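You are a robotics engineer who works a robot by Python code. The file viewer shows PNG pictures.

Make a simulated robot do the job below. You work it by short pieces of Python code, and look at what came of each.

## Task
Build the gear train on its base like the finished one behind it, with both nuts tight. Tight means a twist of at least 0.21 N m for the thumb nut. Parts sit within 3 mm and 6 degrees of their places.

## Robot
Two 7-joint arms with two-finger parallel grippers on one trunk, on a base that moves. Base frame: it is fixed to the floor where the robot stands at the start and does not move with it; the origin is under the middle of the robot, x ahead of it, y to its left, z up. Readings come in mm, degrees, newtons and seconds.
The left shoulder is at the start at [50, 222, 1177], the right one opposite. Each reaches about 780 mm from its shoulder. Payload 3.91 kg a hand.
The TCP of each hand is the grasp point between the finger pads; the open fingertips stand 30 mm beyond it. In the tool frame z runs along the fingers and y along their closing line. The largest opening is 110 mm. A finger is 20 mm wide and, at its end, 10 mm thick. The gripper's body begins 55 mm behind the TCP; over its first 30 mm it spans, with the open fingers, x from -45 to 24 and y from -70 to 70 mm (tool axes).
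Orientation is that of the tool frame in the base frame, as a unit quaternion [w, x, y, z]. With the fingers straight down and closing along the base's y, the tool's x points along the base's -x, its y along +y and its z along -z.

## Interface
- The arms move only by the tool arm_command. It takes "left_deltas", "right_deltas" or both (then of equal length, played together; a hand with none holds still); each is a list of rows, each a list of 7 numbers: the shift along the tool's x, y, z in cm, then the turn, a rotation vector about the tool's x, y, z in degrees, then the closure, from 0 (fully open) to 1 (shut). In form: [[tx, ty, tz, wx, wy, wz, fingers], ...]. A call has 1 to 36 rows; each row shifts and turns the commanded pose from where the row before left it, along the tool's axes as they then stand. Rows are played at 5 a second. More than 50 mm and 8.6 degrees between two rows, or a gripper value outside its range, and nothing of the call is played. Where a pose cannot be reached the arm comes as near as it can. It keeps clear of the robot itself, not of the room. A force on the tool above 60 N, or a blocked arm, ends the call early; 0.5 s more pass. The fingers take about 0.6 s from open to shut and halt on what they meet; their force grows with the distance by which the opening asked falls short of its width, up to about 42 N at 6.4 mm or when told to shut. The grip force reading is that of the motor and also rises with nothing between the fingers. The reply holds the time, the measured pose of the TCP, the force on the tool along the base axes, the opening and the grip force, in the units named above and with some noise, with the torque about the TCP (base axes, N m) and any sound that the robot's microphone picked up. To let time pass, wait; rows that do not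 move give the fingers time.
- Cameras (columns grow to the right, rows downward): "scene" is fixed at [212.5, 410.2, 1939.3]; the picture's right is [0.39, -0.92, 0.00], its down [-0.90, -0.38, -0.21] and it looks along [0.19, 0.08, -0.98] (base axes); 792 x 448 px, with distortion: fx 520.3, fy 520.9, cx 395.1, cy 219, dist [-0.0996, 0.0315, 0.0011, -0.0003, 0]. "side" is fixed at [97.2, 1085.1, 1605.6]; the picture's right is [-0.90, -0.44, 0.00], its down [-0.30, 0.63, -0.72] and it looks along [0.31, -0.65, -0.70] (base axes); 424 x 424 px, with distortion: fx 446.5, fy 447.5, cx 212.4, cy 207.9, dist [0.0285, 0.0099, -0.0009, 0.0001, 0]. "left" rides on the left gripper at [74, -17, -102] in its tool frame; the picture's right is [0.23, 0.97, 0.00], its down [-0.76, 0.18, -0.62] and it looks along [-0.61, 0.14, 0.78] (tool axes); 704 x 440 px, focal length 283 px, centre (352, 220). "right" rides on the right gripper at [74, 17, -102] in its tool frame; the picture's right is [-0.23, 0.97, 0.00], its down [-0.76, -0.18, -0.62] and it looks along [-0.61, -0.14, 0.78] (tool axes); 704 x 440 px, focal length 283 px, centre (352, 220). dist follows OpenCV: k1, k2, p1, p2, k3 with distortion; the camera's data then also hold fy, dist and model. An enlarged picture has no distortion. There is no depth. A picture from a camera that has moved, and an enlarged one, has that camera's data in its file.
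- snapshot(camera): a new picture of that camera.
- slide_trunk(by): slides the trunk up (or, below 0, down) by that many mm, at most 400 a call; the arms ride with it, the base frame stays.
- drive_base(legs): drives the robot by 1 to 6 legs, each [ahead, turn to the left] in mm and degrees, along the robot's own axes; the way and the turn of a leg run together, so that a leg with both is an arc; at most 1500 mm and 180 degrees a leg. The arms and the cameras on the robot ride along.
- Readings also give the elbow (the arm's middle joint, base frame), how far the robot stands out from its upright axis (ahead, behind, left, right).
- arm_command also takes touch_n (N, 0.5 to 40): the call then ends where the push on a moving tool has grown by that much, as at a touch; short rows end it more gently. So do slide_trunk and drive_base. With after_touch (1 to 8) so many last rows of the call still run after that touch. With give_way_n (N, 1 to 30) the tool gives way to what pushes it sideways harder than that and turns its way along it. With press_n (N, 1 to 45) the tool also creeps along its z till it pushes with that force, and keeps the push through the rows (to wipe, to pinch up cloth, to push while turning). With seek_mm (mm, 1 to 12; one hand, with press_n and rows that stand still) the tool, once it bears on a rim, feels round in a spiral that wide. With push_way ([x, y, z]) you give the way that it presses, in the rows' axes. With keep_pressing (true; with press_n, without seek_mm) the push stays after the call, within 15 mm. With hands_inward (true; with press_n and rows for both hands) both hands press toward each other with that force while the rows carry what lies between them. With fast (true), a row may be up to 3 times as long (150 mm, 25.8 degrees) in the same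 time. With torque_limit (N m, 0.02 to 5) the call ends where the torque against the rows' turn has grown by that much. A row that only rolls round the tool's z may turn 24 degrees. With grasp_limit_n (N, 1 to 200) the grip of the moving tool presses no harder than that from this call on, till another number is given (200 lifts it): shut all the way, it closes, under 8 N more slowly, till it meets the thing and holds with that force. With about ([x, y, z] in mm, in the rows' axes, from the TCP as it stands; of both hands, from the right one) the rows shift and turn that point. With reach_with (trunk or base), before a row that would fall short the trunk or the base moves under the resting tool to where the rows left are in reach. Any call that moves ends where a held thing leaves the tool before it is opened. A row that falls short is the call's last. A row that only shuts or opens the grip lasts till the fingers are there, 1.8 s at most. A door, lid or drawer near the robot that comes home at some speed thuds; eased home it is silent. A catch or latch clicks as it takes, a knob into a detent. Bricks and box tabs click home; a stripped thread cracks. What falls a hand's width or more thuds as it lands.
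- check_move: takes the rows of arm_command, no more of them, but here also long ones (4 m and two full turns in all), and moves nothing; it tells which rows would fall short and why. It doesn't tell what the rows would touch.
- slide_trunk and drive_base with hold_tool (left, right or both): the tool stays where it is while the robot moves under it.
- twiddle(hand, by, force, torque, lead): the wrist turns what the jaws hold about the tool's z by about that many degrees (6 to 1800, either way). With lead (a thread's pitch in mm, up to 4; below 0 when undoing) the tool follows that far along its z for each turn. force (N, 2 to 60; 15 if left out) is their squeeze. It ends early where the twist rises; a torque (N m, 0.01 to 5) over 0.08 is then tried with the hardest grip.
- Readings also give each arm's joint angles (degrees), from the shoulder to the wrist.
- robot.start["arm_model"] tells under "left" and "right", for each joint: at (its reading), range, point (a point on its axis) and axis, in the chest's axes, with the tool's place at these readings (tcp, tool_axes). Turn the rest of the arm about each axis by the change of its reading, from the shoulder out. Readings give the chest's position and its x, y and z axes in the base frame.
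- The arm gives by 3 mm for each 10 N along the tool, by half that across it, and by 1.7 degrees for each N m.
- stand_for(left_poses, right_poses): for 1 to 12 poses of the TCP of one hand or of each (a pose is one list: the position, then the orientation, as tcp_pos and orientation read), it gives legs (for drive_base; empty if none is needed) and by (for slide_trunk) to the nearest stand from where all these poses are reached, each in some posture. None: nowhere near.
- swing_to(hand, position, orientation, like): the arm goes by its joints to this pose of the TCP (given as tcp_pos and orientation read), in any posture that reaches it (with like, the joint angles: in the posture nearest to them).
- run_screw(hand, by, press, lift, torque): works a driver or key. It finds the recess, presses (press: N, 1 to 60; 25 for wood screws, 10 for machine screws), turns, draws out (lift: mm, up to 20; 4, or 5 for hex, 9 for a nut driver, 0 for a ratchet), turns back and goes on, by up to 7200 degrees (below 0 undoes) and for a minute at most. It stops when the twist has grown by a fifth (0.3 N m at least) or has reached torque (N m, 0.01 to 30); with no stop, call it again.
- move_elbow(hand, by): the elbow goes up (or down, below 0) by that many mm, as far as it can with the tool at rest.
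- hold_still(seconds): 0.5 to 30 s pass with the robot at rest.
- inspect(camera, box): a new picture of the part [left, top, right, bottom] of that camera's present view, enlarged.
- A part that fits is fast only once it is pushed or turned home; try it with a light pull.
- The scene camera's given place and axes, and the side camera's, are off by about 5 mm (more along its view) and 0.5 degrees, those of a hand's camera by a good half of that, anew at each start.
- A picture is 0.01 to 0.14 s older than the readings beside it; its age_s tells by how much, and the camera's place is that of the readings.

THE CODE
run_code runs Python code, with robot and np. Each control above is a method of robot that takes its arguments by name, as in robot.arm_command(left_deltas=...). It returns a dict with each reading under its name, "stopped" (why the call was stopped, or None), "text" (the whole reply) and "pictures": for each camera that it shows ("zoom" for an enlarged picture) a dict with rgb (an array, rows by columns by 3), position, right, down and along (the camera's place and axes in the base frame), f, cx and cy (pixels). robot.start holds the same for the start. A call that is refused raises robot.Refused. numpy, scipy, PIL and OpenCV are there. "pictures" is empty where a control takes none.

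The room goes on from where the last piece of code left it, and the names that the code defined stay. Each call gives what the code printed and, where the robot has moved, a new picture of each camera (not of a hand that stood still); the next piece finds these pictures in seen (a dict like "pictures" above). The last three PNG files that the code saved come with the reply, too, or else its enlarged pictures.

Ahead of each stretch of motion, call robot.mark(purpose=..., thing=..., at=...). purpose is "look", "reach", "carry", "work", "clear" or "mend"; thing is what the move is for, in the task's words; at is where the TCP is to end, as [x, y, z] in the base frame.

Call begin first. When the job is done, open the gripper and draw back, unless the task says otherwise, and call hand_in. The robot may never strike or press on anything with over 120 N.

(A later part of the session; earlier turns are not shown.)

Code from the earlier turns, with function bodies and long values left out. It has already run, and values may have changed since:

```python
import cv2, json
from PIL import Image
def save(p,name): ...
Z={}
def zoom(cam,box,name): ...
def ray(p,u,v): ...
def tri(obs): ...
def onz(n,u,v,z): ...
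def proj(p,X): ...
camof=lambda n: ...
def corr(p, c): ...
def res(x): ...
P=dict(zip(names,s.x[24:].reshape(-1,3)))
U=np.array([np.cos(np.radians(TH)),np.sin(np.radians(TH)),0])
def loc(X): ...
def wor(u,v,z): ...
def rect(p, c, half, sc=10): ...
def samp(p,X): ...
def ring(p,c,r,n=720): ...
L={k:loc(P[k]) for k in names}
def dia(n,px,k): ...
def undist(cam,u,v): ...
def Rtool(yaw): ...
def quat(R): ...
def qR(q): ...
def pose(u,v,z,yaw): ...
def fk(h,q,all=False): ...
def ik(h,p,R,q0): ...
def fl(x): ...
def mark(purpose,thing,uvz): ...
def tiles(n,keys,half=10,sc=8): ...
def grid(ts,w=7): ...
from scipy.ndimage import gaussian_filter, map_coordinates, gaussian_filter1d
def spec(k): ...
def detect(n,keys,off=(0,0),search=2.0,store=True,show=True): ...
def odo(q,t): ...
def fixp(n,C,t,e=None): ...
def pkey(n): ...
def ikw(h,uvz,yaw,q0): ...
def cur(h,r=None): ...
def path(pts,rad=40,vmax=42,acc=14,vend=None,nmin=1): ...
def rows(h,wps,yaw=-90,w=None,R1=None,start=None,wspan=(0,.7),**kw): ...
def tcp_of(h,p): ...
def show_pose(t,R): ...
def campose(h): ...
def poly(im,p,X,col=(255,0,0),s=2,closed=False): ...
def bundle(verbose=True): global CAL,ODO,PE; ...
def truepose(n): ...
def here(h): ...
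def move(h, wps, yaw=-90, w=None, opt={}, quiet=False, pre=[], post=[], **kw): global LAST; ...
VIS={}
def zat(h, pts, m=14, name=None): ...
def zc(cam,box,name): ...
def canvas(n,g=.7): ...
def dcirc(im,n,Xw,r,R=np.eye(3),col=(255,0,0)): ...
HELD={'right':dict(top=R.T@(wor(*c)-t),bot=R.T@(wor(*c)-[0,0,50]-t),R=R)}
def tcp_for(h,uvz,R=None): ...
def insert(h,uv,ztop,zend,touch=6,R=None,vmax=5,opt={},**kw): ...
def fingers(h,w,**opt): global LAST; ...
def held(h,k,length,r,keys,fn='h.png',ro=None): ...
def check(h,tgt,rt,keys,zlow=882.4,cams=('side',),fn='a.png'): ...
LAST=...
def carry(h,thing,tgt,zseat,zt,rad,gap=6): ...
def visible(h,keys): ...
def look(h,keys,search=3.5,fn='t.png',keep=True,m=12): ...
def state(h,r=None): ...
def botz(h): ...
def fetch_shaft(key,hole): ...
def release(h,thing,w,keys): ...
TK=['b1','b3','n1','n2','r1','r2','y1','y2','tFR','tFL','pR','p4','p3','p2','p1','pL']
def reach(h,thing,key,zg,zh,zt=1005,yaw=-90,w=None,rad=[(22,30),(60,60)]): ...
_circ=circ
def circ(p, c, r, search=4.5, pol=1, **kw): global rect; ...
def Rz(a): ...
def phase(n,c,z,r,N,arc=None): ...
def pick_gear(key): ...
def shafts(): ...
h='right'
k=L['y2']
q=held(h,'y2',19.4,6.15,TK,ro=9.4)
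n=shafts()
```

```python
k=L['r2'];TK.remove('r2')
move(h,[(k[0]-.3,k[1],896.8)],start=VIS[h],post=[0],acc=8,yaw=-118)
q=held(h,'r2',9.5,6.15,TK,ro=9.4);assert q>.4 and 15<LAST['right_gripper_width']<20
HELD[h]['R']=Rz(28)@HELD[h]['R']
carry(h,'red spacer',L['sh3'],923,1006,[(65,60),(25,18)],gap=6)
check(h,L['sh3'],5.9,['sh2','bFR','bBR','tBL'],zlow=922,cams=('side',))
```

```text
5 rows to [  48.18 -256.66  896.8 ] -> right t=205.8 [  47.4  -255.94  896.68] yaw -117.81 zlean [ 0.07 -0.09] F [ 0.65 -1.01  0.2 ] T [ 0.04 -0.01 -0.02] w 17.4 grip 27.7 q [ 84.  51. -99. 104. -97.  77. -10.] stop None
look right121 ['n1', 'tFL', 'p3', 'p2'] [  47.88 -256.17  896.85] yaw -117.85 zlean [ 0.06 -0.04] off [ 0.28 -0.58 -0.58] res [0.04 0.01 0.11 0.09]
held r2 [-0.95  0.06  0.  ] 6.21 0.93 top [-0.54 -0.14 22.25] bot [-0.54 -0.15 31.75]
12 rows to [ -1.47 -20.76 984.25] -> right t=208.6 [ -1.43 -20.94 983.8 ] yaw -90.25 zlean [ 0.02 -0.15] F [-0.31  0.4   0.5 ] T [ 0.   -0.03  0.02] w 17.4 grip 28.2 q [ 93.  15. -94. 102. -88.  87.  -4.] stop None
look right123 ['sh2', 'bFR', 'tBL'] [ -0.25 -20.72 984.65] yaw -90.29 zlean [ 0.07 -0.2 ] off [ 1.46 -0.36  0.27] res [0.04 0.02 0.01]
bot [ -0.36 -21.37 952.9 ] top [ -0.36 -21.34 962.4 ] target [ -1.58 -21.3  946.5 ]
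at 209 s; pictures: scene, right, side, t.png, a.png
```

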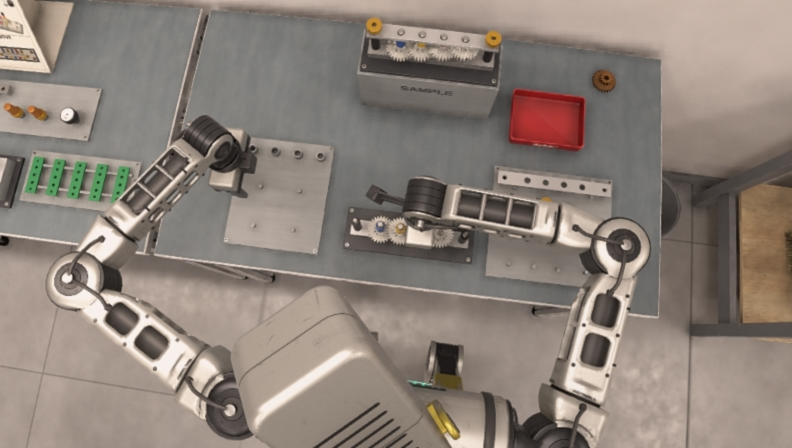

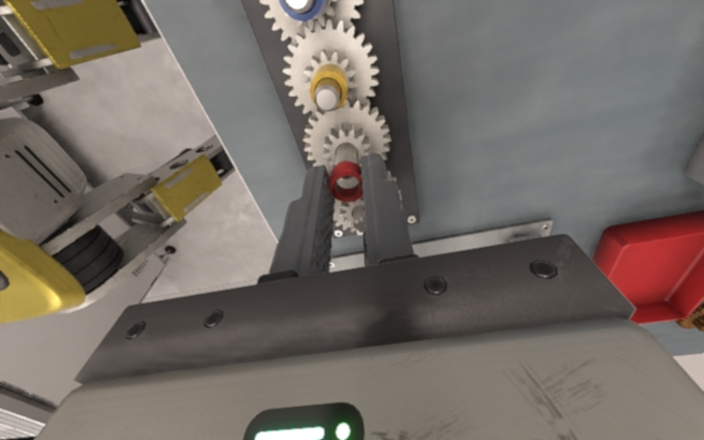

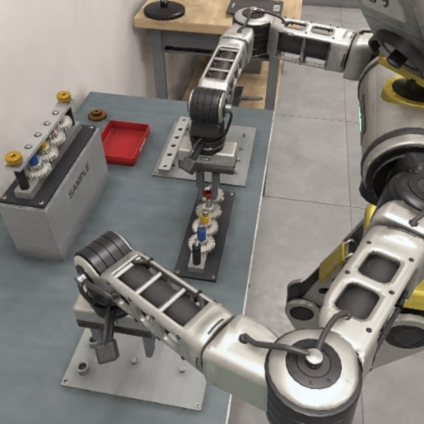

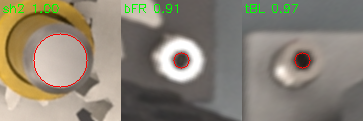

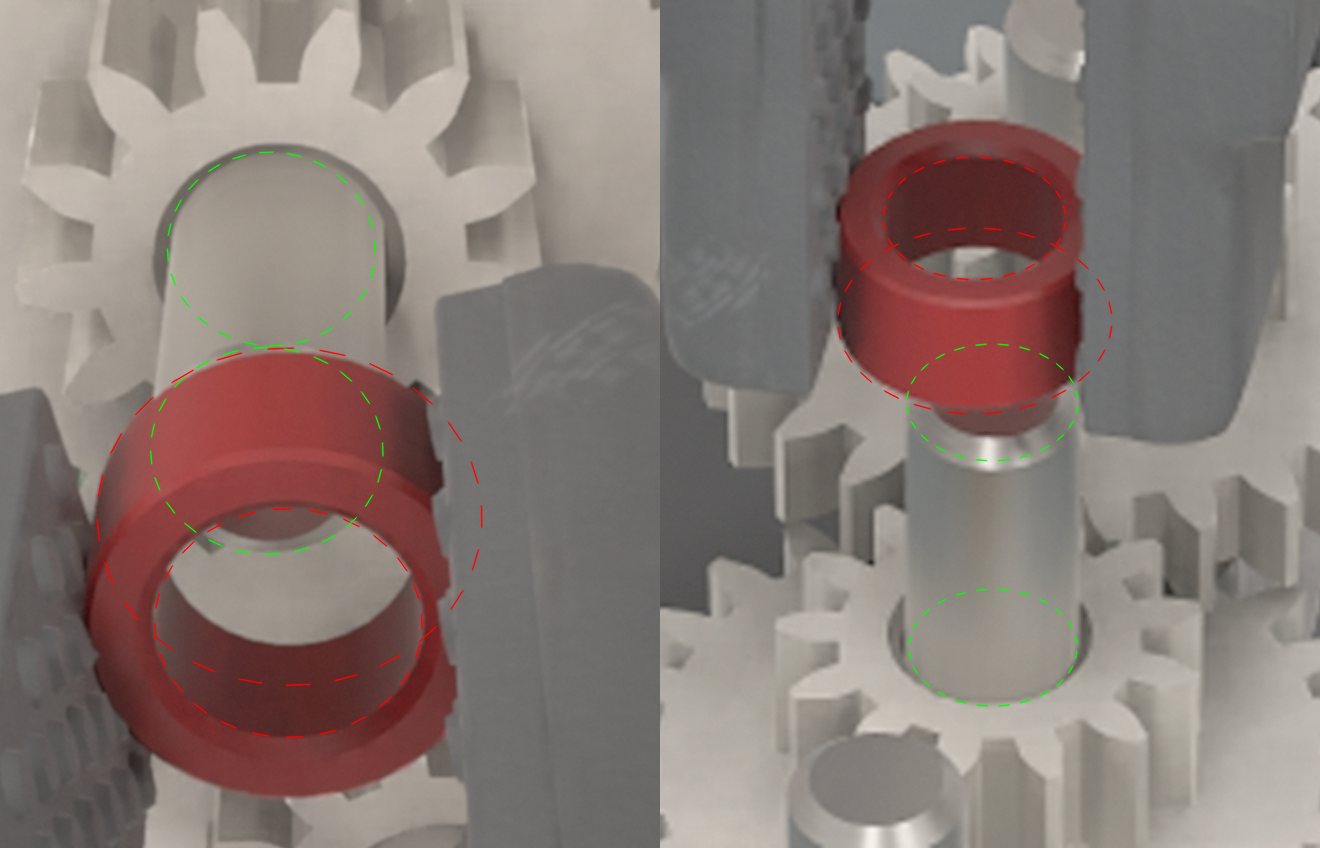

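```python
insert(h,(L['sh3'][:2]+L['h3'][:2])/2,946.5,919.3);assert botz(h)<925.5
release(h,'red spacer',28,['sh2'])
L['pC']=(L['pL']+L['pR']+L['p1']+L['p2']+L['p3']+L['p4'])/6
reach(h,'top plate','pC',899.5,922,zt=1008,w=42)
look(h,visible(h,TK+['tBR','tBL']))
n=shafts();save(Z[n],'b.png')
```

```text
9 rows to [ -1.13 -21.16 951.05] -> right t=211.1 [ -0.39 -21.83 955.55] yaw -89.79 zlean [ 0.03 -0.22] F [0.06 0.6  0.6 ] T [ 0.04  0.02 -0.02] w 17.4 grip 28.5 q [ 90.  14. -96. 101. -91.  84.  -5.] stop stopped in row 9 (right hand): the force on the tool changed by as much as was asked; the commanded pose now lies on the row's line, as far along as the tool got
bottom now [ -0.53 -22.49 923.8 ]
right t=211.6 [ -0.39 -21.96 955.47] yaw -89.80 zlean [-0.   -0.23] F [0.34 0.43 0.03] T [ 0.02 -0.01  0.  ] w 28.4 grip 0.1 q [ 90.  14. -96. 101. -91.  84.  -5.] stop None
look right126 ['sh2'] [ -0.98 -21.03 954.85] yaw -89.79 zlean [ 0.02 -0.21] off [ 0.87  0.57 -0.35] res [0.02]
14 rows to [ 143.71 -296.83  922.  ] -> right t=214.8 [ 144.36 -296.37  919.98] yaw -89.76 zlean [0.09 0.11] F [ 0.19 -0.05 -0.6 ] T [-0.01  0.01 -0.01] w 40.7 grip 0.0 q [ 86.  42. -96.  76. -91.  80. -58.] stop None
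look right127 ['n1', 'p4', 'p3', 'p2', 'p1'] [ 143.79 -296.89  920.73] yaw -89.75 zlean [0.09 0.14] off [0.3  0.05 0.4 ] res [0.03 0.07 0.05 0.05 0.05]
shaft 1 [ 0.05 -0.02] 4.54 1.0
shaft 2 [-0.03 -0.14] 4.54 1.0
shaft 3 [-0.05  0.01] 4.55 1.0
shaft 4 [-0.   -0.19] 4.54 1.0
at 215 s; pictures: scene, right, side, t.png, b.png
```

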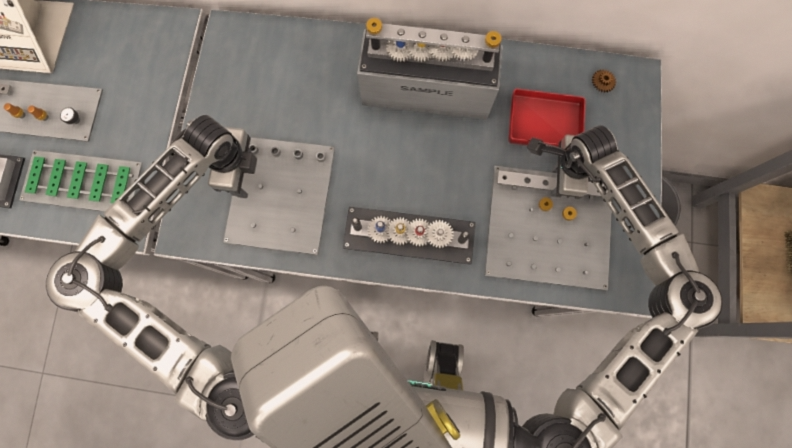

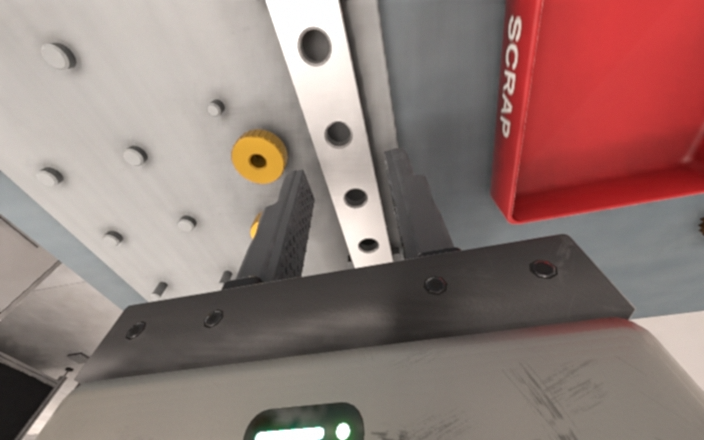

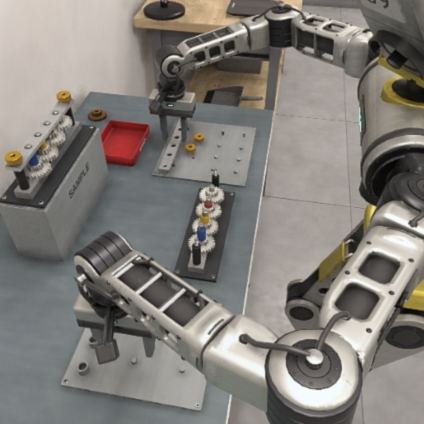

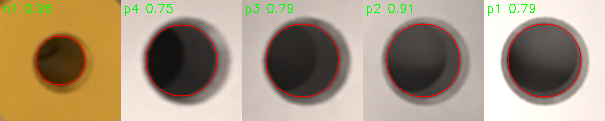

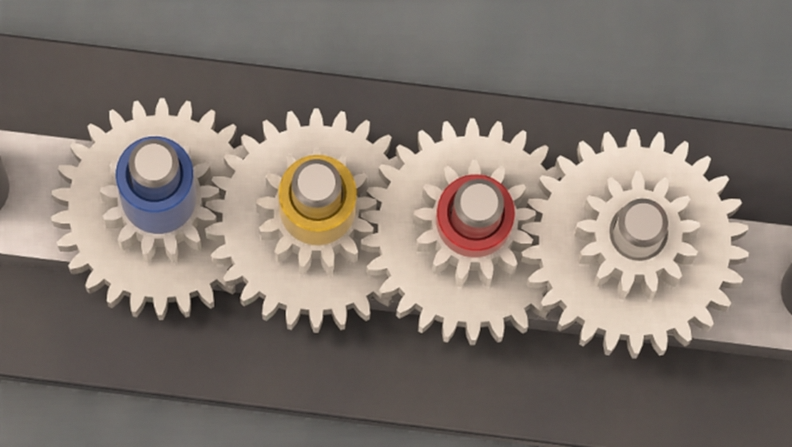

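```python
k=L['pC']
move(h,[(k[0]+.15,k[1],899.5)],start=VIS[h],w=37,post=[0],acc=8,yaw=-90.12,opt=dict(grasp_limit_n=42))
look(h,visible(h,['p1','p2','p3','p4']),keep=False);t,R=VIS[h]
assert 25<LAST['right_gripper_width']<30
PK=['pL','p1','p2','p3','p4','pR']
PT={k:R.T@(P[k]-t) for k in PK}
HELD[h]=dict(top=R.T@(wor(*L['pC'])-t),bot=R.T@(wor(*L['pC'])-[0,0,7.3]-t),R=R,r=6.3,ro=14);print(HELD[h]['bot'],PT)
L['sC']=(L['sLt']+L['sRt'])/2
carry(h,'top plate',L['sC'],934,1010,[(55,45),(25,15)],gap=8)
```

```text
5 rows to [ 143.86 -296.83  899.5 ] -> right t=216.4 [ 144.1  -295.94  900.78] yaw -90.27 zlean [0.04 0.08] F [ 0.04 -1.36  0.1 ] T [-0.01  0.01 -0.02] w 27.2 grip 42.3 q [ 84.  41. -97.  74. -92.  78. -58.] stop None
look right129 ['p1', 'p2', 'p3'] [ 143.88 -296.58  899.51] yaw -90.26 zlean [0.05 0.1 ] off [ 0.08 -0.59 -0.87] res [0.02 0.04 0.06]
[-0.3  -0.19 26.61] {'pL': array([107.84,  -0.44,  19.5 ]), 'p1': array([59.19, -0.33, 19.41]), 'p2': array([19.47, -0.22, 19.34]), 'p3': array([-20.09,  -0.14,  19.27]), 'p4': array([-59.74,  -0.05,  19.2 ]), 'pR': array([-108.38,    0.08,   19.12])}
15 rows to [ -0.75  -1.97 988.98] -> right t=219.7 [ -1.64  -2.82 987.68] yaw -90.22 zlean [-0.06 -0.03] F [ 0.13 -0.66 -1.4 ] T [ 0.01  0.02 -0.01] w 27.2 grip 41.8 q [ 93.  11. -93.  99. -87.  87.  -4.] stop None
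at 220 s; pictures: scene, right, side, t.png
```

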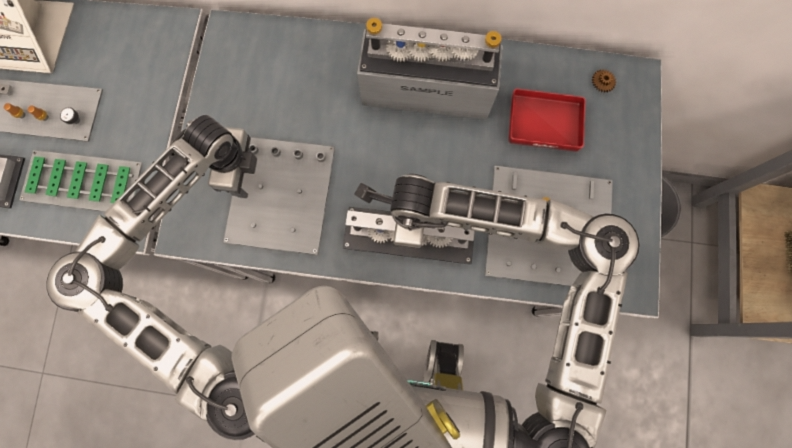

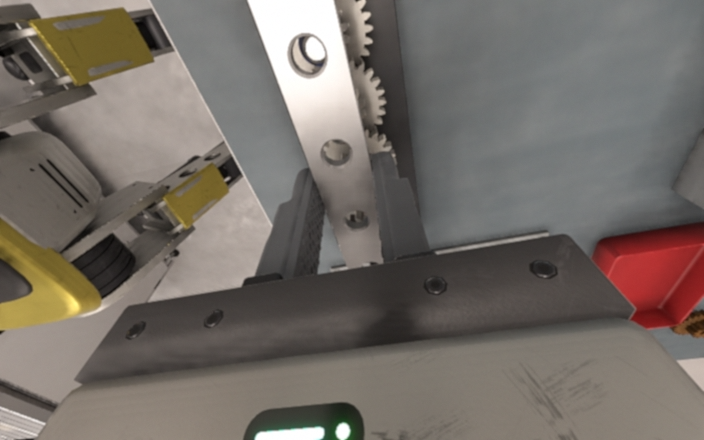

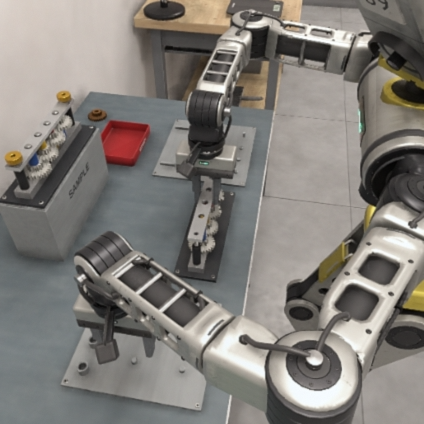

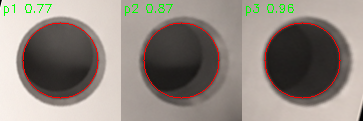

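```python
try: look(h,['sh1'],keep=False,search=2.5)
except Exception as e: print('look',e);VIS[h]=here(h)
t,R=VIS[h];H={k:loc(t+R@PT[k]) for k in PK};print(H)
ts=[];PO={}
for cam,ks in(('scene',['pL','p1','pR']),('side',['pL','p1','p2','p3','p4','pR']),('right',['p1','p2','p3'])):
    for k in ks:
        n=zat(cam,[H[k]],70 if cam!='right' else 16);c0=H[k]+[0,0,.7]
        im=rect(n,c0,16,8).copy();r0=5.3 if k in('pL','pR') else 7.3
        for a in range(0,360,20): cv2.ellipse(im,(128*16,128*16),(int(r0*128),int(r0*128)),0,a,a+7,(255,0,0),1,cv2.LINE_AA,4)
        for y in(16,240): cv2.line(im,(100,y),(156,y),(255,0,0))
        cv2.putText(im,cam+k,(2,12),0,.45,(0,255,0),1);ts.append(im);PO[cam,k]=n
Image.fromarray(grid(ts,6)).save('a.png')
n=zat('side',[H['pL'],H['pR'],L['h1']],25);Image.fromarray(canvas(n,1)).save('b.png')
```

```text
look right130 ['sh1'] [ -1.24  -1.39 988.37] yaw -90.23 zlean [-0.04  0.01] off [ 0.48  0.84 -0.19] res [0.01]
{'pL': array([ -1.27, 106.45, 968.88]), 'p1': array([ -1.35,  57.8 , 968.96]), 'p2': array([ -1.4 ,  18.08, 969.03]), 'p3': array([ -1.47, -21.47, 969.1 ]), 'p4': array([ -1.54, -61.13, 969.16]), 'pR': array([  -1.6 , -109.77,  969.23])}
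at 220 s; pictures: t.png, a.png, b.png
```

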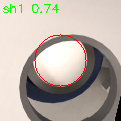

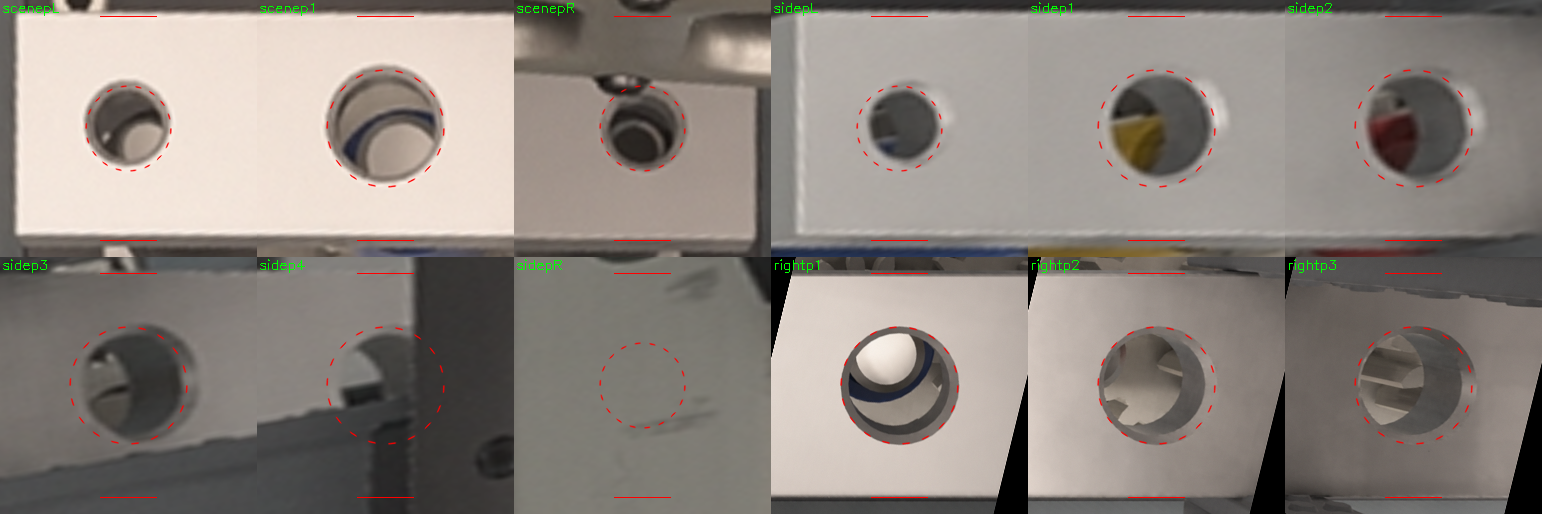

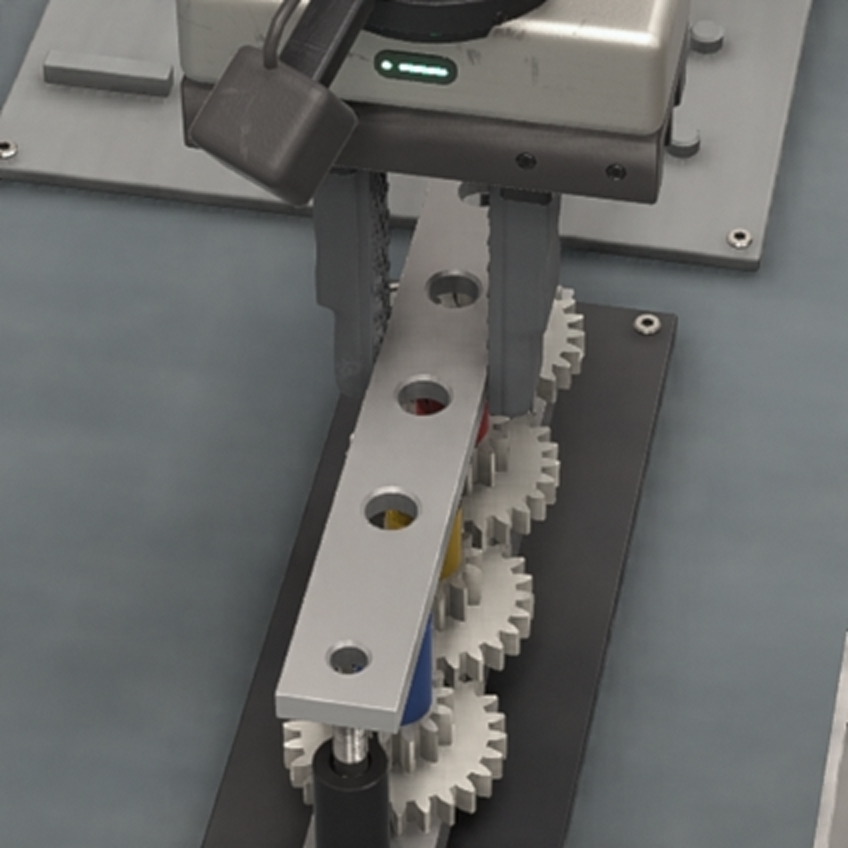

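```python
t,R=VIS[h];VIS[h]=(t+0.15*U+[0,0,1.0],R)
insert(h,L['sC'][:2],954.4,930.3,touch=8,R=R,vmax=2.5)
n=zat('side',[H['pL']-[0,0,28],H['pR']-[0,0,28],L['h1']],25);Image.fromarray(canvas(n,1)).save('b.png')
```

```text
14 rows to [ -0.72  -1.93 956.91] -> right t=223.2 [ -0.43  -1.93 960.52] yaw -90.33 zlean [0.01 0.07] F [-0.08 -0.29  0.2 ] T [0.03 0.01 0.01] w 27.2 grip 41.8 q [ 91.  11. -95.  99. -90.  85.  -4.] stop stopped in row 14 (right hand): the force on the tool changed by as much as was asked; the commanded pose now lies on the row's line, as far along as the tool got
bottom now [ -0.61  -2.19 933.91]
at 223 s; pictures: scene, right, side, b.png
```

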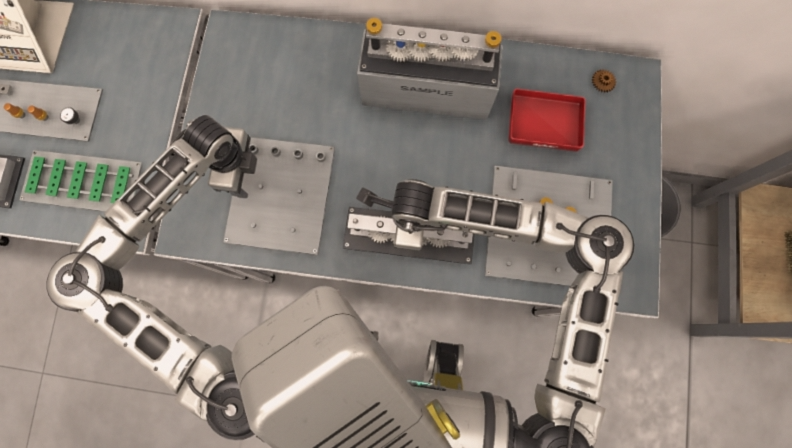

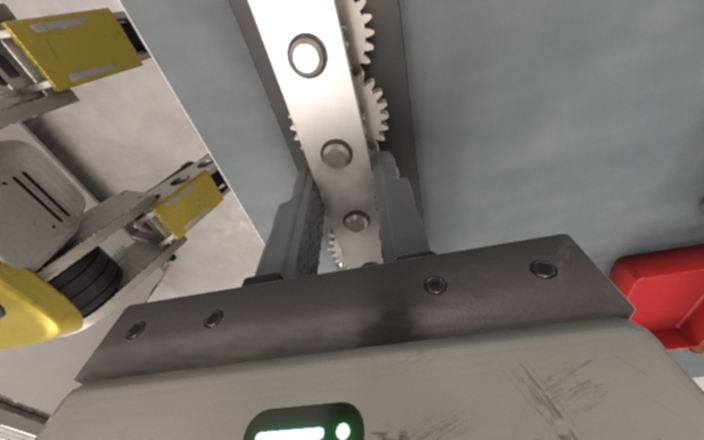

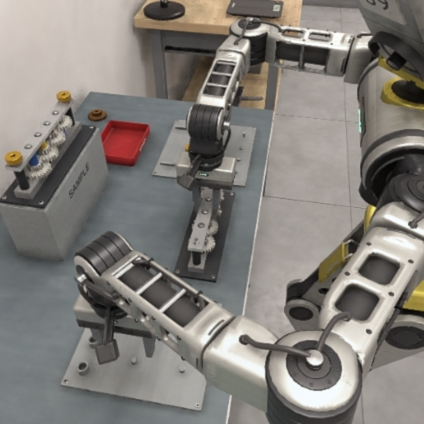

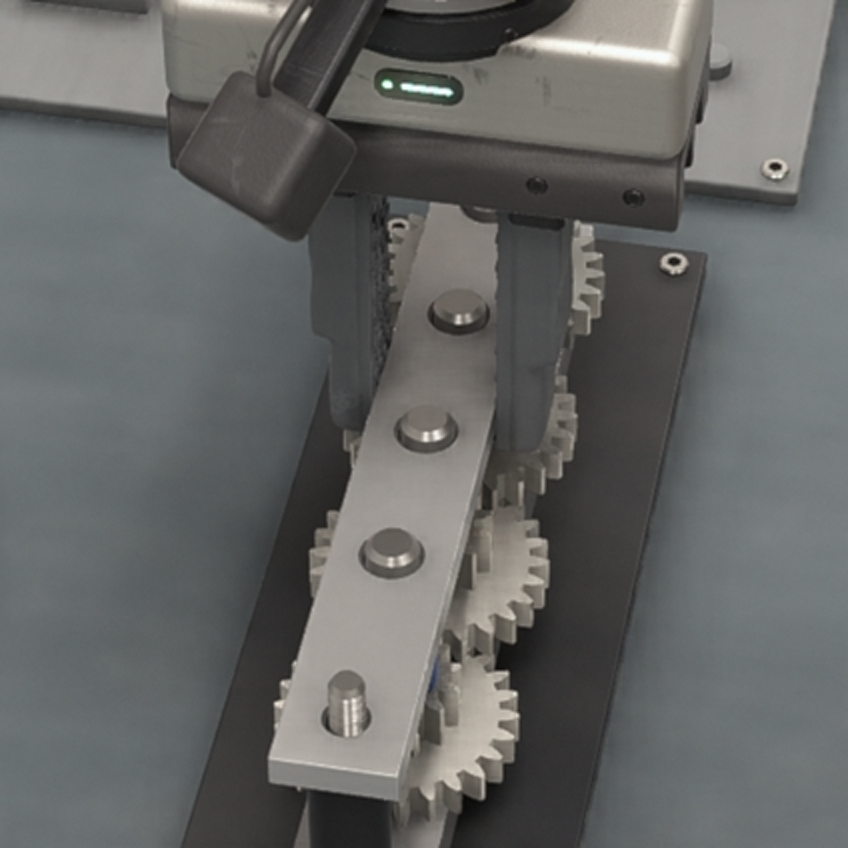

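```python
mark('clear','top plate',loc(here(h)[0]));fingers(h,39)
try: look(h,['sh1'],keep=False,search=2.5)
except Exception as e: print('look',e);VIS[h]=here(h)
reach(h,'thumb nut','n1',899,920,zt=1005,rad=[(25,30),(60,60)])
TK=['n1','n2','tFL','tFR','tBL','tBR']
look(h,visible(h,TK))
for n in['left73','left71','right109']:
    if n not in Z: continue
    p=Z[n];d=p['position']-P['sLt'];d[2]=0;d/=np.linalg.norm(d);zz=np.arange(938,952,.02)
    X=np.array([P['sLt']*[1,1,0]+3.85*d+[0,0,z] for z in zz]);I=samp(n,X)[0].mean(-1);I=(I-gaussian_filter1d(I,60))*np.hanning(len(I))
    ps=np.arange(.7,3.5,.01);A=np.array([abs((I*np.exp(2j*np.pi*zz/q)).sum()) for q in ps]);print(n,ps[A.argmax()],A.max()/A.mean())
n=zat('scene',[L['sLt'],L['sRt']],30);save(Z[n],'b.png')
n=zat(h,[L['n1'],L['n2']],25);save(Z[n],'a.png')
```

```text
right t=223.8 [ -0.42  -1.92 960.41] yaw -90.33 zlean [0.01 0.07] F [-0.01  0.09 -0.02] T [-0.02  0.05  0.  ] w 39.3 grip 0.0 q [ 91.  11. -95.  99. -90.  85.  -4.] stop None
look right145 ['sh1'] [ -0.59  -2.12 960.45] yaw -90.33 zlean [0.02 0.1 ] off [ 0.31  0.65 -0.15] res [0.01]
14 rows to [  97.4  -281.15  920.  ] -> right t=227.1 [  98.   -280.6   918.74] yaw -89.73 zlean [-0.13  0.11] F [-0.16 -0.58 -0.6 ] T [ 0.   -0.03 -0.03] w 39.3 grip 0.2 q [ 86.  48. -96.  90. -93.  81. -49.] stop None
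Traceback (most recent call last):
  File "code63", line 7, in <module>
    look(h,visible(h,TK))
    ~~~~^^^^^^^^^^^^^^^^^
  File "code32", line 26, in look
    s=least_squares(f,np.zeros(6));e=np.linalg.norm(s.fun[:-6].reshape(-1,2),axis=1)*.12
  File "code32", line 25, in f
    q=fixp(n,CAL,ODO,e);dep=(X-q['position'])@q['along'];return np.r_[((proj(q,X)-uv)*(dep/q['f'])[:,None]/.12).ravel(),e/SE]
                             ~^~~~~~~~~~~~~~
ValueError: operands could not be broadcast together with shapes (0,) (3,)
at 227 s; pictures: scene, right, side, t.png
```

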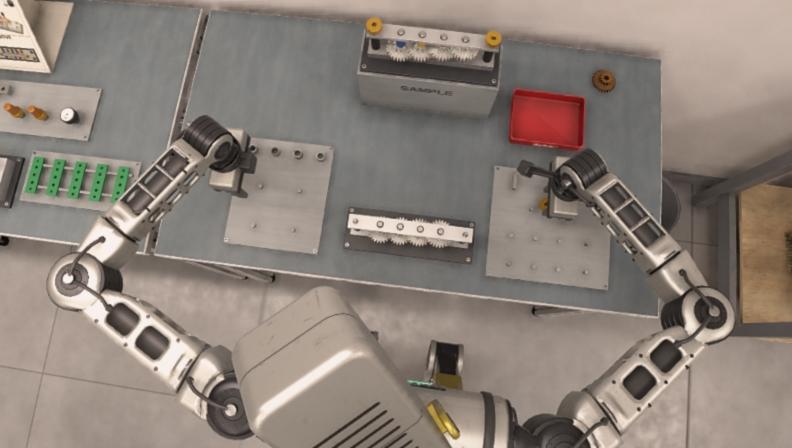

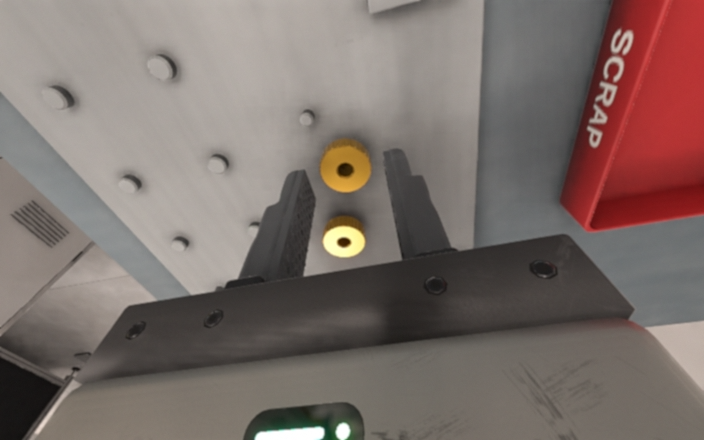

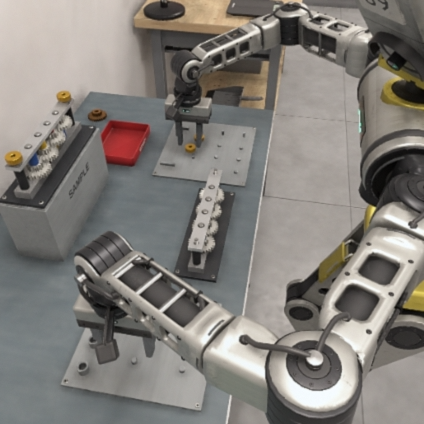

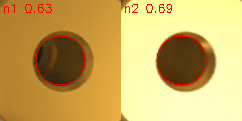

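```python
_spec=spec
def spec(k): return (5.0,1) if k[0]=='n' else _spec(k)
def circ(p,c,r,search=4.5,pol=1,**kw):
    if r==5.0: kw.setdefault('band',.35)
    return _circ(p,c,r,search,pol,**kw)
for k in('n1','n2'): L[k]=L[k]+[0,0,.7];P[k]=wor(*L[k])
n=zat(h,[L['n1'],L['n2']],25)
for k in('n1','n2'): print(k,L[k],circ(n,L[k],5.0,3),circ(n,L[k],13.6,3,0,arc=(190,350)))
save(Z[n],'a.png')
look(h,['n1','n2'],keep=False)
for n in['left73','left71','right109']:
    if n not in Z: continue
    p=Z[n];d=p['position']-P['sLt'];d[2]=0;d/=np.linalg.norm(d);zz=np.arange(938,952,.02)
    X=np.array([P['sLt']*[1,1,0]+3.85*d+[0,0,z] for z in zz]);I=samp(n,X)[0].mean(-1);I=(I-gaussian_filter1d(I,60))*np.hanning(len(I))
    ps=np.arange(.7,3.5,.01);A=np.array([abs((I*np.exp(2j*np.pi*zz/q)).sum()) for q in ps]);print(n,ps[A.argmax()],A.max()/A.mean())
n=zat('scene',[L['sLt'],L['sRt']],30);save(Z[n],'b.png')
```

```text
n1 [  97.4  -281.15  880.99] (array([  96.2 , -280.97,  880.99]), np.float64(4.9982380608676245), np.float64(0.8901098901098901)) (array([  96.19, -281.  ,  880.99]), np.float64(13.586603691791888), np.float64(1.0))
n2 [  83.46 -332.6   880.99] (array([  82.34, -332.6 ,  880.99]), np.float64(4.866053076497515), np.float64(1.0)) (array([  82.33, -332.64,  880.99]), np.float64(13.650780389526416), np.float64(1.0))
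look right148 ['n1', 'n2'] [  98.74 -281.52  918.63] yaw -89.74 zlean [-0.08  0.12] off [ 1.06 -0.28 -0.26] res [0.06 0.04]
left73 3.490000000000003 2.381492244974469
left71 3.450000000000003 3.343019982070785
at 227 s; pictures: a.png, t.png, b.png
```

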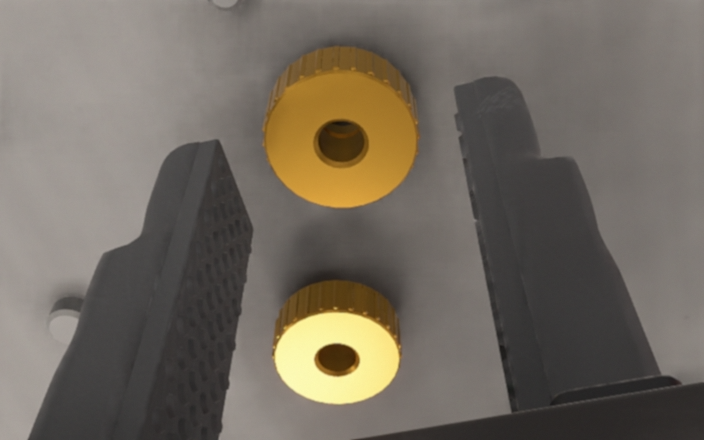

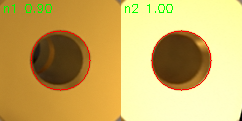

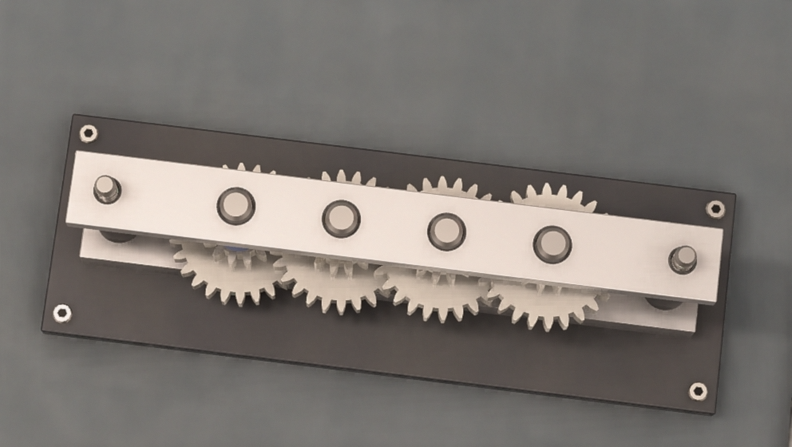

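```python
ims=[];n0=zat('side',[L['sLt']],14)
cands=[n for n in Z if n.startswith(('side','left','right'))]
good=[]
for n in cands:
    p=Z[n];uv=proj(p,P['sLt']-[0,0,9]);hh,ww=p['rgb'].shape[:2]
    if 20<uv[0]<ww-20 and 20<uv[1]<hh-20 and (P['sLt']-p['position'])@p['along']>0:
        s=np.linalg.norm(proj(p,P['sLt']-[0,0,8])-uv);good.append((round(s,1),n))
print(sorted(good)[::-1][:10])
for n in[n0,'left73','side7','side109']:
    p=Z[n];d=p['position']-P['sLt'];a0=np.arctan2(d[1],d[0]);zz=np.arange(956,932,-.03);aa=a0+np.linspace(-1.1,1.1,250)
    X=np.stack(np.broadcast_arrays(P['sLt'][0]+3.85*np.cos(aa)[None],P['sLt'][1]+3.85*np.sin(aa)[None],zz[:,None]),-1);im=samp(n,X);ims.append(np.clip(im,0,255).astype(np.uint8))
    m=(zz<951.5)&(zz>(942.5 if n==n0 else 937));I=im[m,90:160].mean((1,2));I=(I-gaussian_filter1d(I,30))*np.hanning(len(I))
    ps=np.arange(.7,3.5,.01);A=np.array([abs((I*np.exp(2j*np.pi*zz[m]/q)).sum()) for q in ps]);print(n,ps[A.argmax()],A.max()/A.mean())
Image.fromarray(np.hstack(ims)).save('a.png')
```

```text
[(np.float64(5.3), 'side150'), (np.float64(4.1), 'left73'), (np.float64(3.5), 'side109'), (np.float64(3.1), 'right110'), (np.float64(2.5), 'left42'), (np.float64(2.4), 'side7'), (np.float64(2.2), 'right107'), (np.float64(2.1), 'left40'), (np.float64(2.0), 'right6'), (np.float64(2.0), 'left70')]
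side150 1.2900000000000005 2.5139265163354194
left73 2.2900000000000014 2.0679538227290784
side7 3.490000000000003 2.4429055987292263
side109 2.3500000000000014 1.4712996057021126
at 227 s; pictures: a.png
```

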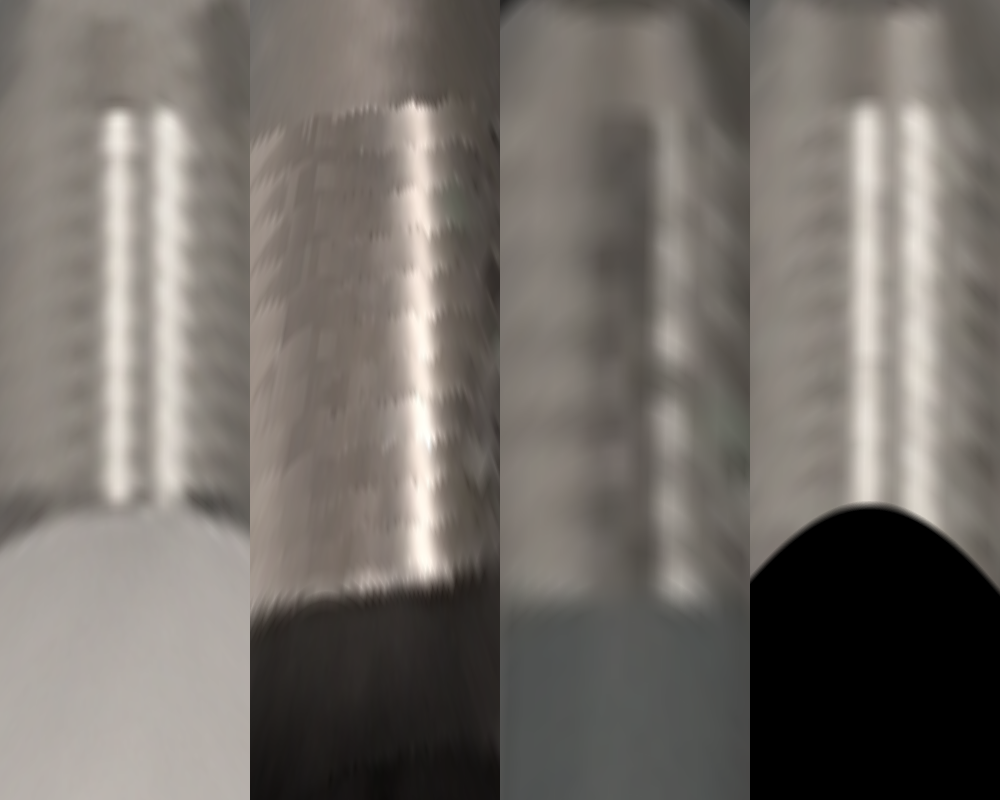

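```python
k=L['n1']
move(h,[(k[0]+.1,k[1],899.3)],start=VIS[h],post=[0],acc=8,opt=dict(grasp_limit_n=25))
q=held(h,'n1',16,5.0,['n2'],ro=14.1);assert q>.5 and 25<LAST['right_gripper_width']<30
HELD[h]['R']=Rz(100)@HELD[h]['R']
carry(h,'thumb nut',L['sLt'],942,1014,[(75,80),(25,15)],gap=6)
check(h,L['sLt'],3.9,['sh1','sh2','bFL','bBL','gFR'],zlow=942,cams=('side',))
```

```text
5 rows to [  97.5  -281.15  899.3 ] -> right t=228.7 [  97.72 -281.77  899.9 ] yaw -90.26 zlean [0.33 0.11] F [-0.07 -1.02  0.3 ] T [ 0.02 -0.01 -0.01] w 27.3 grip 22.3 q [ 84.  48. -96.  90. -95.  78. -48.] stop None
Traceback (most recent call last):
  File "code26", line 3, in held
    look(h,visible(h,keys));t,R=VIS[h];n=zat(h,[L[k],L[k]-[0,0,length]],16);c,rr,q=circ(n,L[k],r,2.5,pol=spec(k)[1])
    ~~~~^^^^^^^^^^^^^^^^^^^
  File "code32", line 15, in look
    n=zat(h,[L[k] for k in keys],m);ob={};ts=[]
  File "code21", line 6, in zat
    X=np.array([wor(*x)+[a,b,0] for x in pts for a in(-m,m) for b in(-m,m)]);uv=proj(p,X)
                                                                                ~~~~^^^^^
  File "code5", line 18, in proj
    d=np.array(X)-p['position']; zz=d@p['along']
      ~~~~~~~~~~~^~~~~~~~~~~~~~
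ValueError: operands could not be broadcast together with shapes (0,) (3,)
at 229 s; pictures: scene, right, side
```

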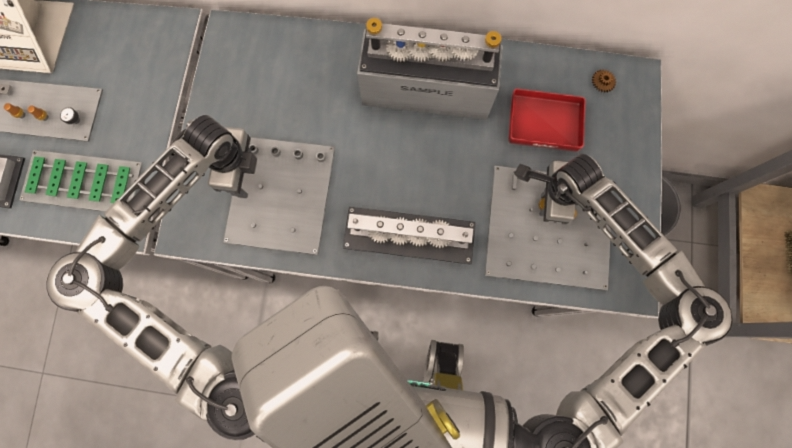

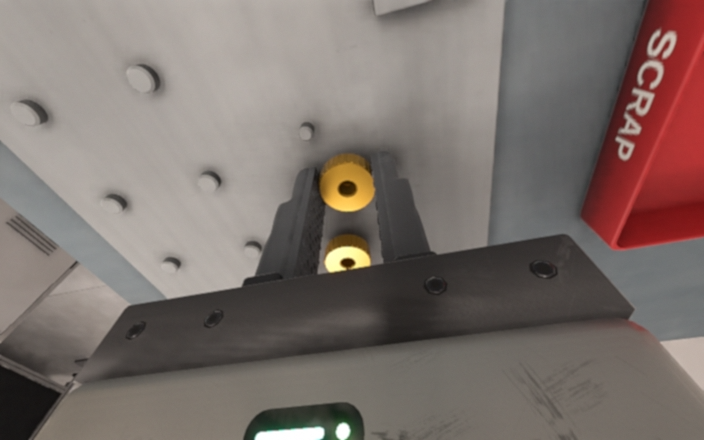

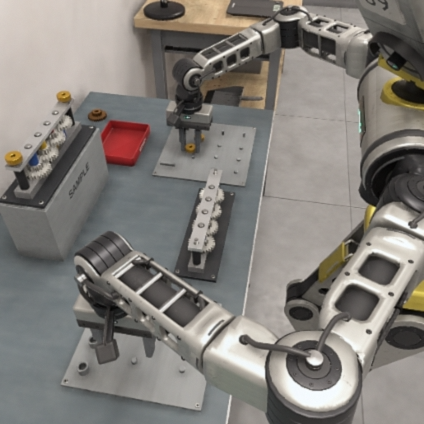

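```python
def held_nut(key,keys):
    look(h,keys,keep=False);t,R=VIS[h];n=zat(h,[L[key]],20);c,rr,q=circ(n,L[key],5.0,2.5)
    top=R.T@(wor(*c)-t);HELD[h]=dict(top=top,bot=top+[0,0,16],R=Rtool(10),r=5.0,ro=14.1);print(top,rr,q);assert q>.5 and 25<LAST['right_gripper_width']<30
held_nut('n1',['n1','n2'])
carry(h,'thumb nut',L['sLt'],942,1014,[(75,80),(25,15)],gap=6)
print(visible(h,['sh1','sh2','bFL','bBL','gFR']))
check(h,L['sLt'],3.9,['sh1','sh2','bFL','bBL','gFR'],zlow=942,cams=('side',))
```

```text
look right151 ['n1', 'n2'] [  97.08 -280.98  900.35] yaw -90.53 zlean [0.35 0.1 ] off [0.42 0.51 0.19] res [0.32 0.3 ]
[-0.2  -0.09 19.36] 5.0397882215635 1.0
16 rows to [ -0.88 105.92 995.74] -> right t=232.3 [ -2.63 106.93 995.31] yaw 10.52 zlean [-0.14 -0.18] F [ 0.4   0.31 -0.6 ] T [-0.02  0.04 -0.01] w 27.2 grip 22.0 q [  92.  -10.  -91.   78.  -87.   89. -105.] stop None
['sh1', 'sh2', 'bFL', 'gFR']
look right153 ['sh1', 'bFL', 'gFR'] [ -3.24 105.71 994.84] yaw 10.45 zlean [-0.12 -0.18] off [-0.19 -0.7  -0.28] res [0.05 0.05 0.02]
bot [ -3.09 105.55 959.47] top [ -3.06 105.6  975.47] target [ -0.66 105.87 954.38]
at 232 s; pictures: scene, right, side, t.png, a.png
```

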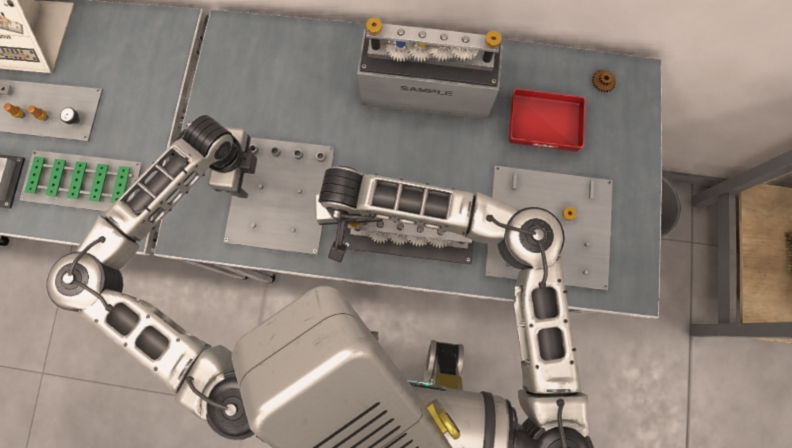

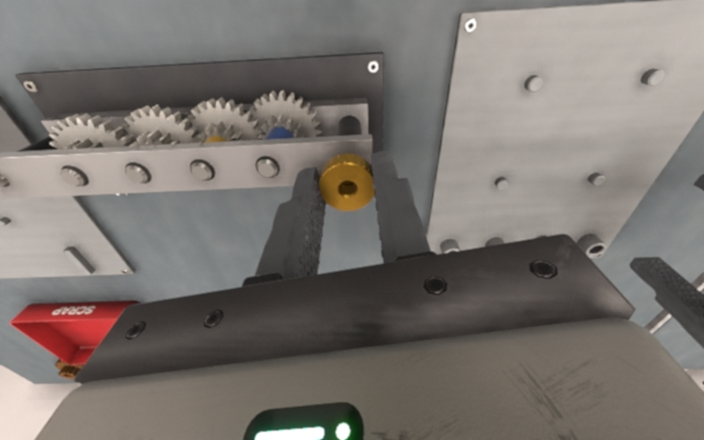

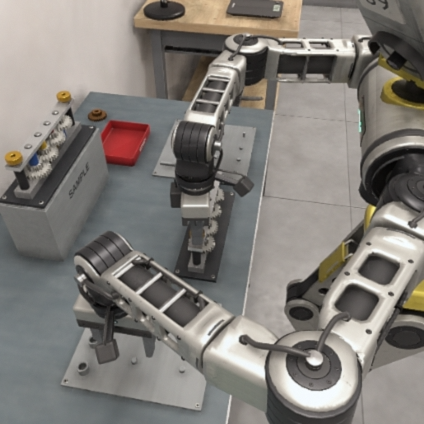

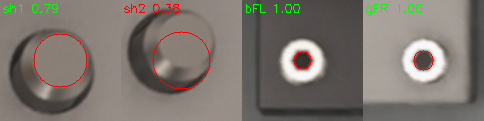

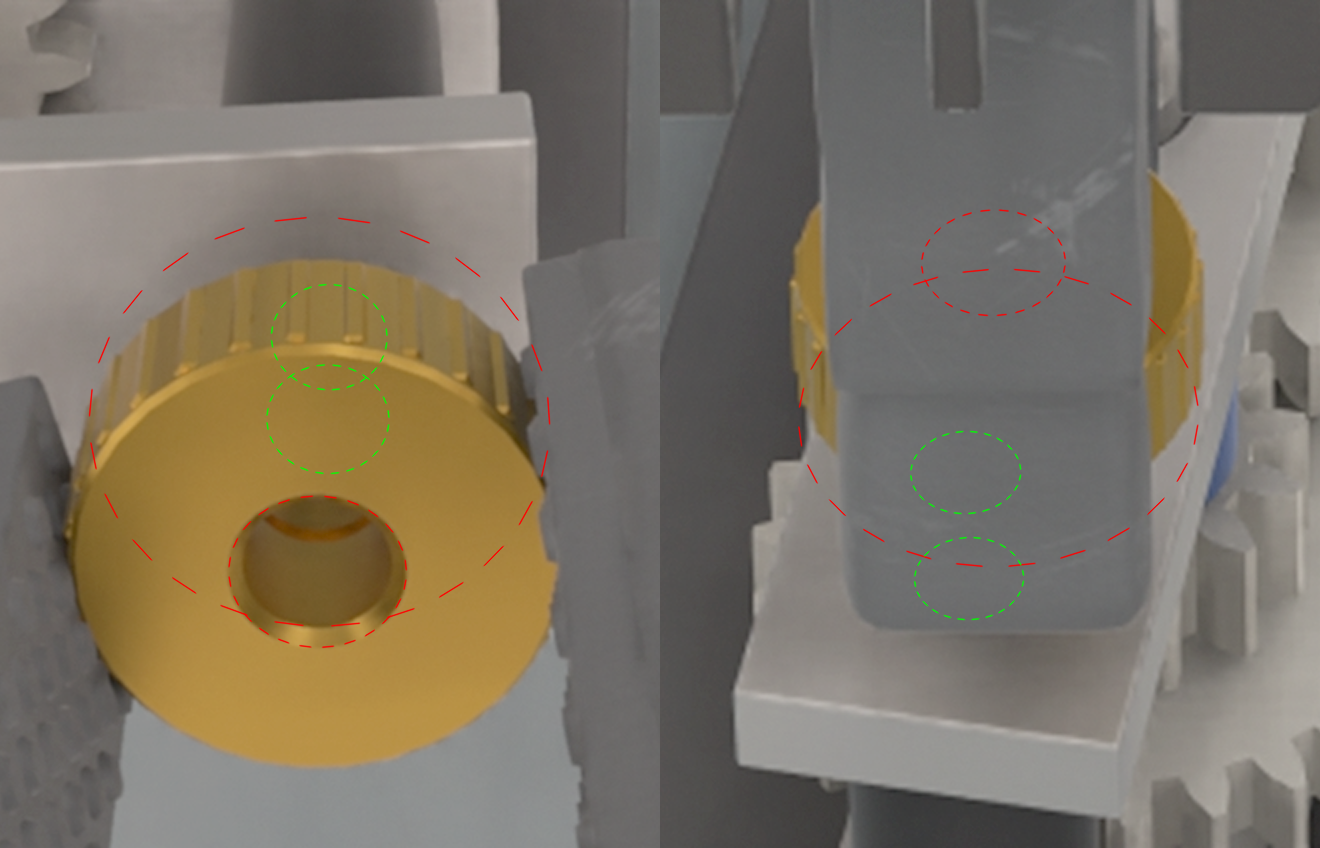

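```python
insert(h,L['sLt'][:2]+[.1,0],954.4,944,touch=4,vmax=2)
look(h,['sh1','bFL','gFR'],keep=False);t,R=VIS[h];print(loc(t+R@HELD[h]['bot']))
```

```text
9 rows to [ -0.78 105.92 979.36] -> right t=234.7 [ -0.39 106.13 981.9 ] yaw 9.94 zlean [-0.1  -0.13] F [ 0.69 -0.5  -0.4 ] T [ 0.04 -0.01  0.02] w 27.2 grip 22.8 q [  91.  -10.  -92.   77.  -88.   88. -105.] stop stopped in row 9 (right hand): the force on the tool changed by as much as was asked; the commanded pose now lies on the row's line, as far along as the tool got
bottom now [ -0.24 106.   946.54]
look right156 ['sh1', 'bFL', 'gFR'] [ -0.7  105.91 982.92] yaw 9.92 zlean [-0.09 -0.14] off [-0.49 -0.92  0.73] res [0.04 0.04 0.02]
[ -0.54 105.77 947.55]
at 235 s; pictures: scene, right, side, t.png
```

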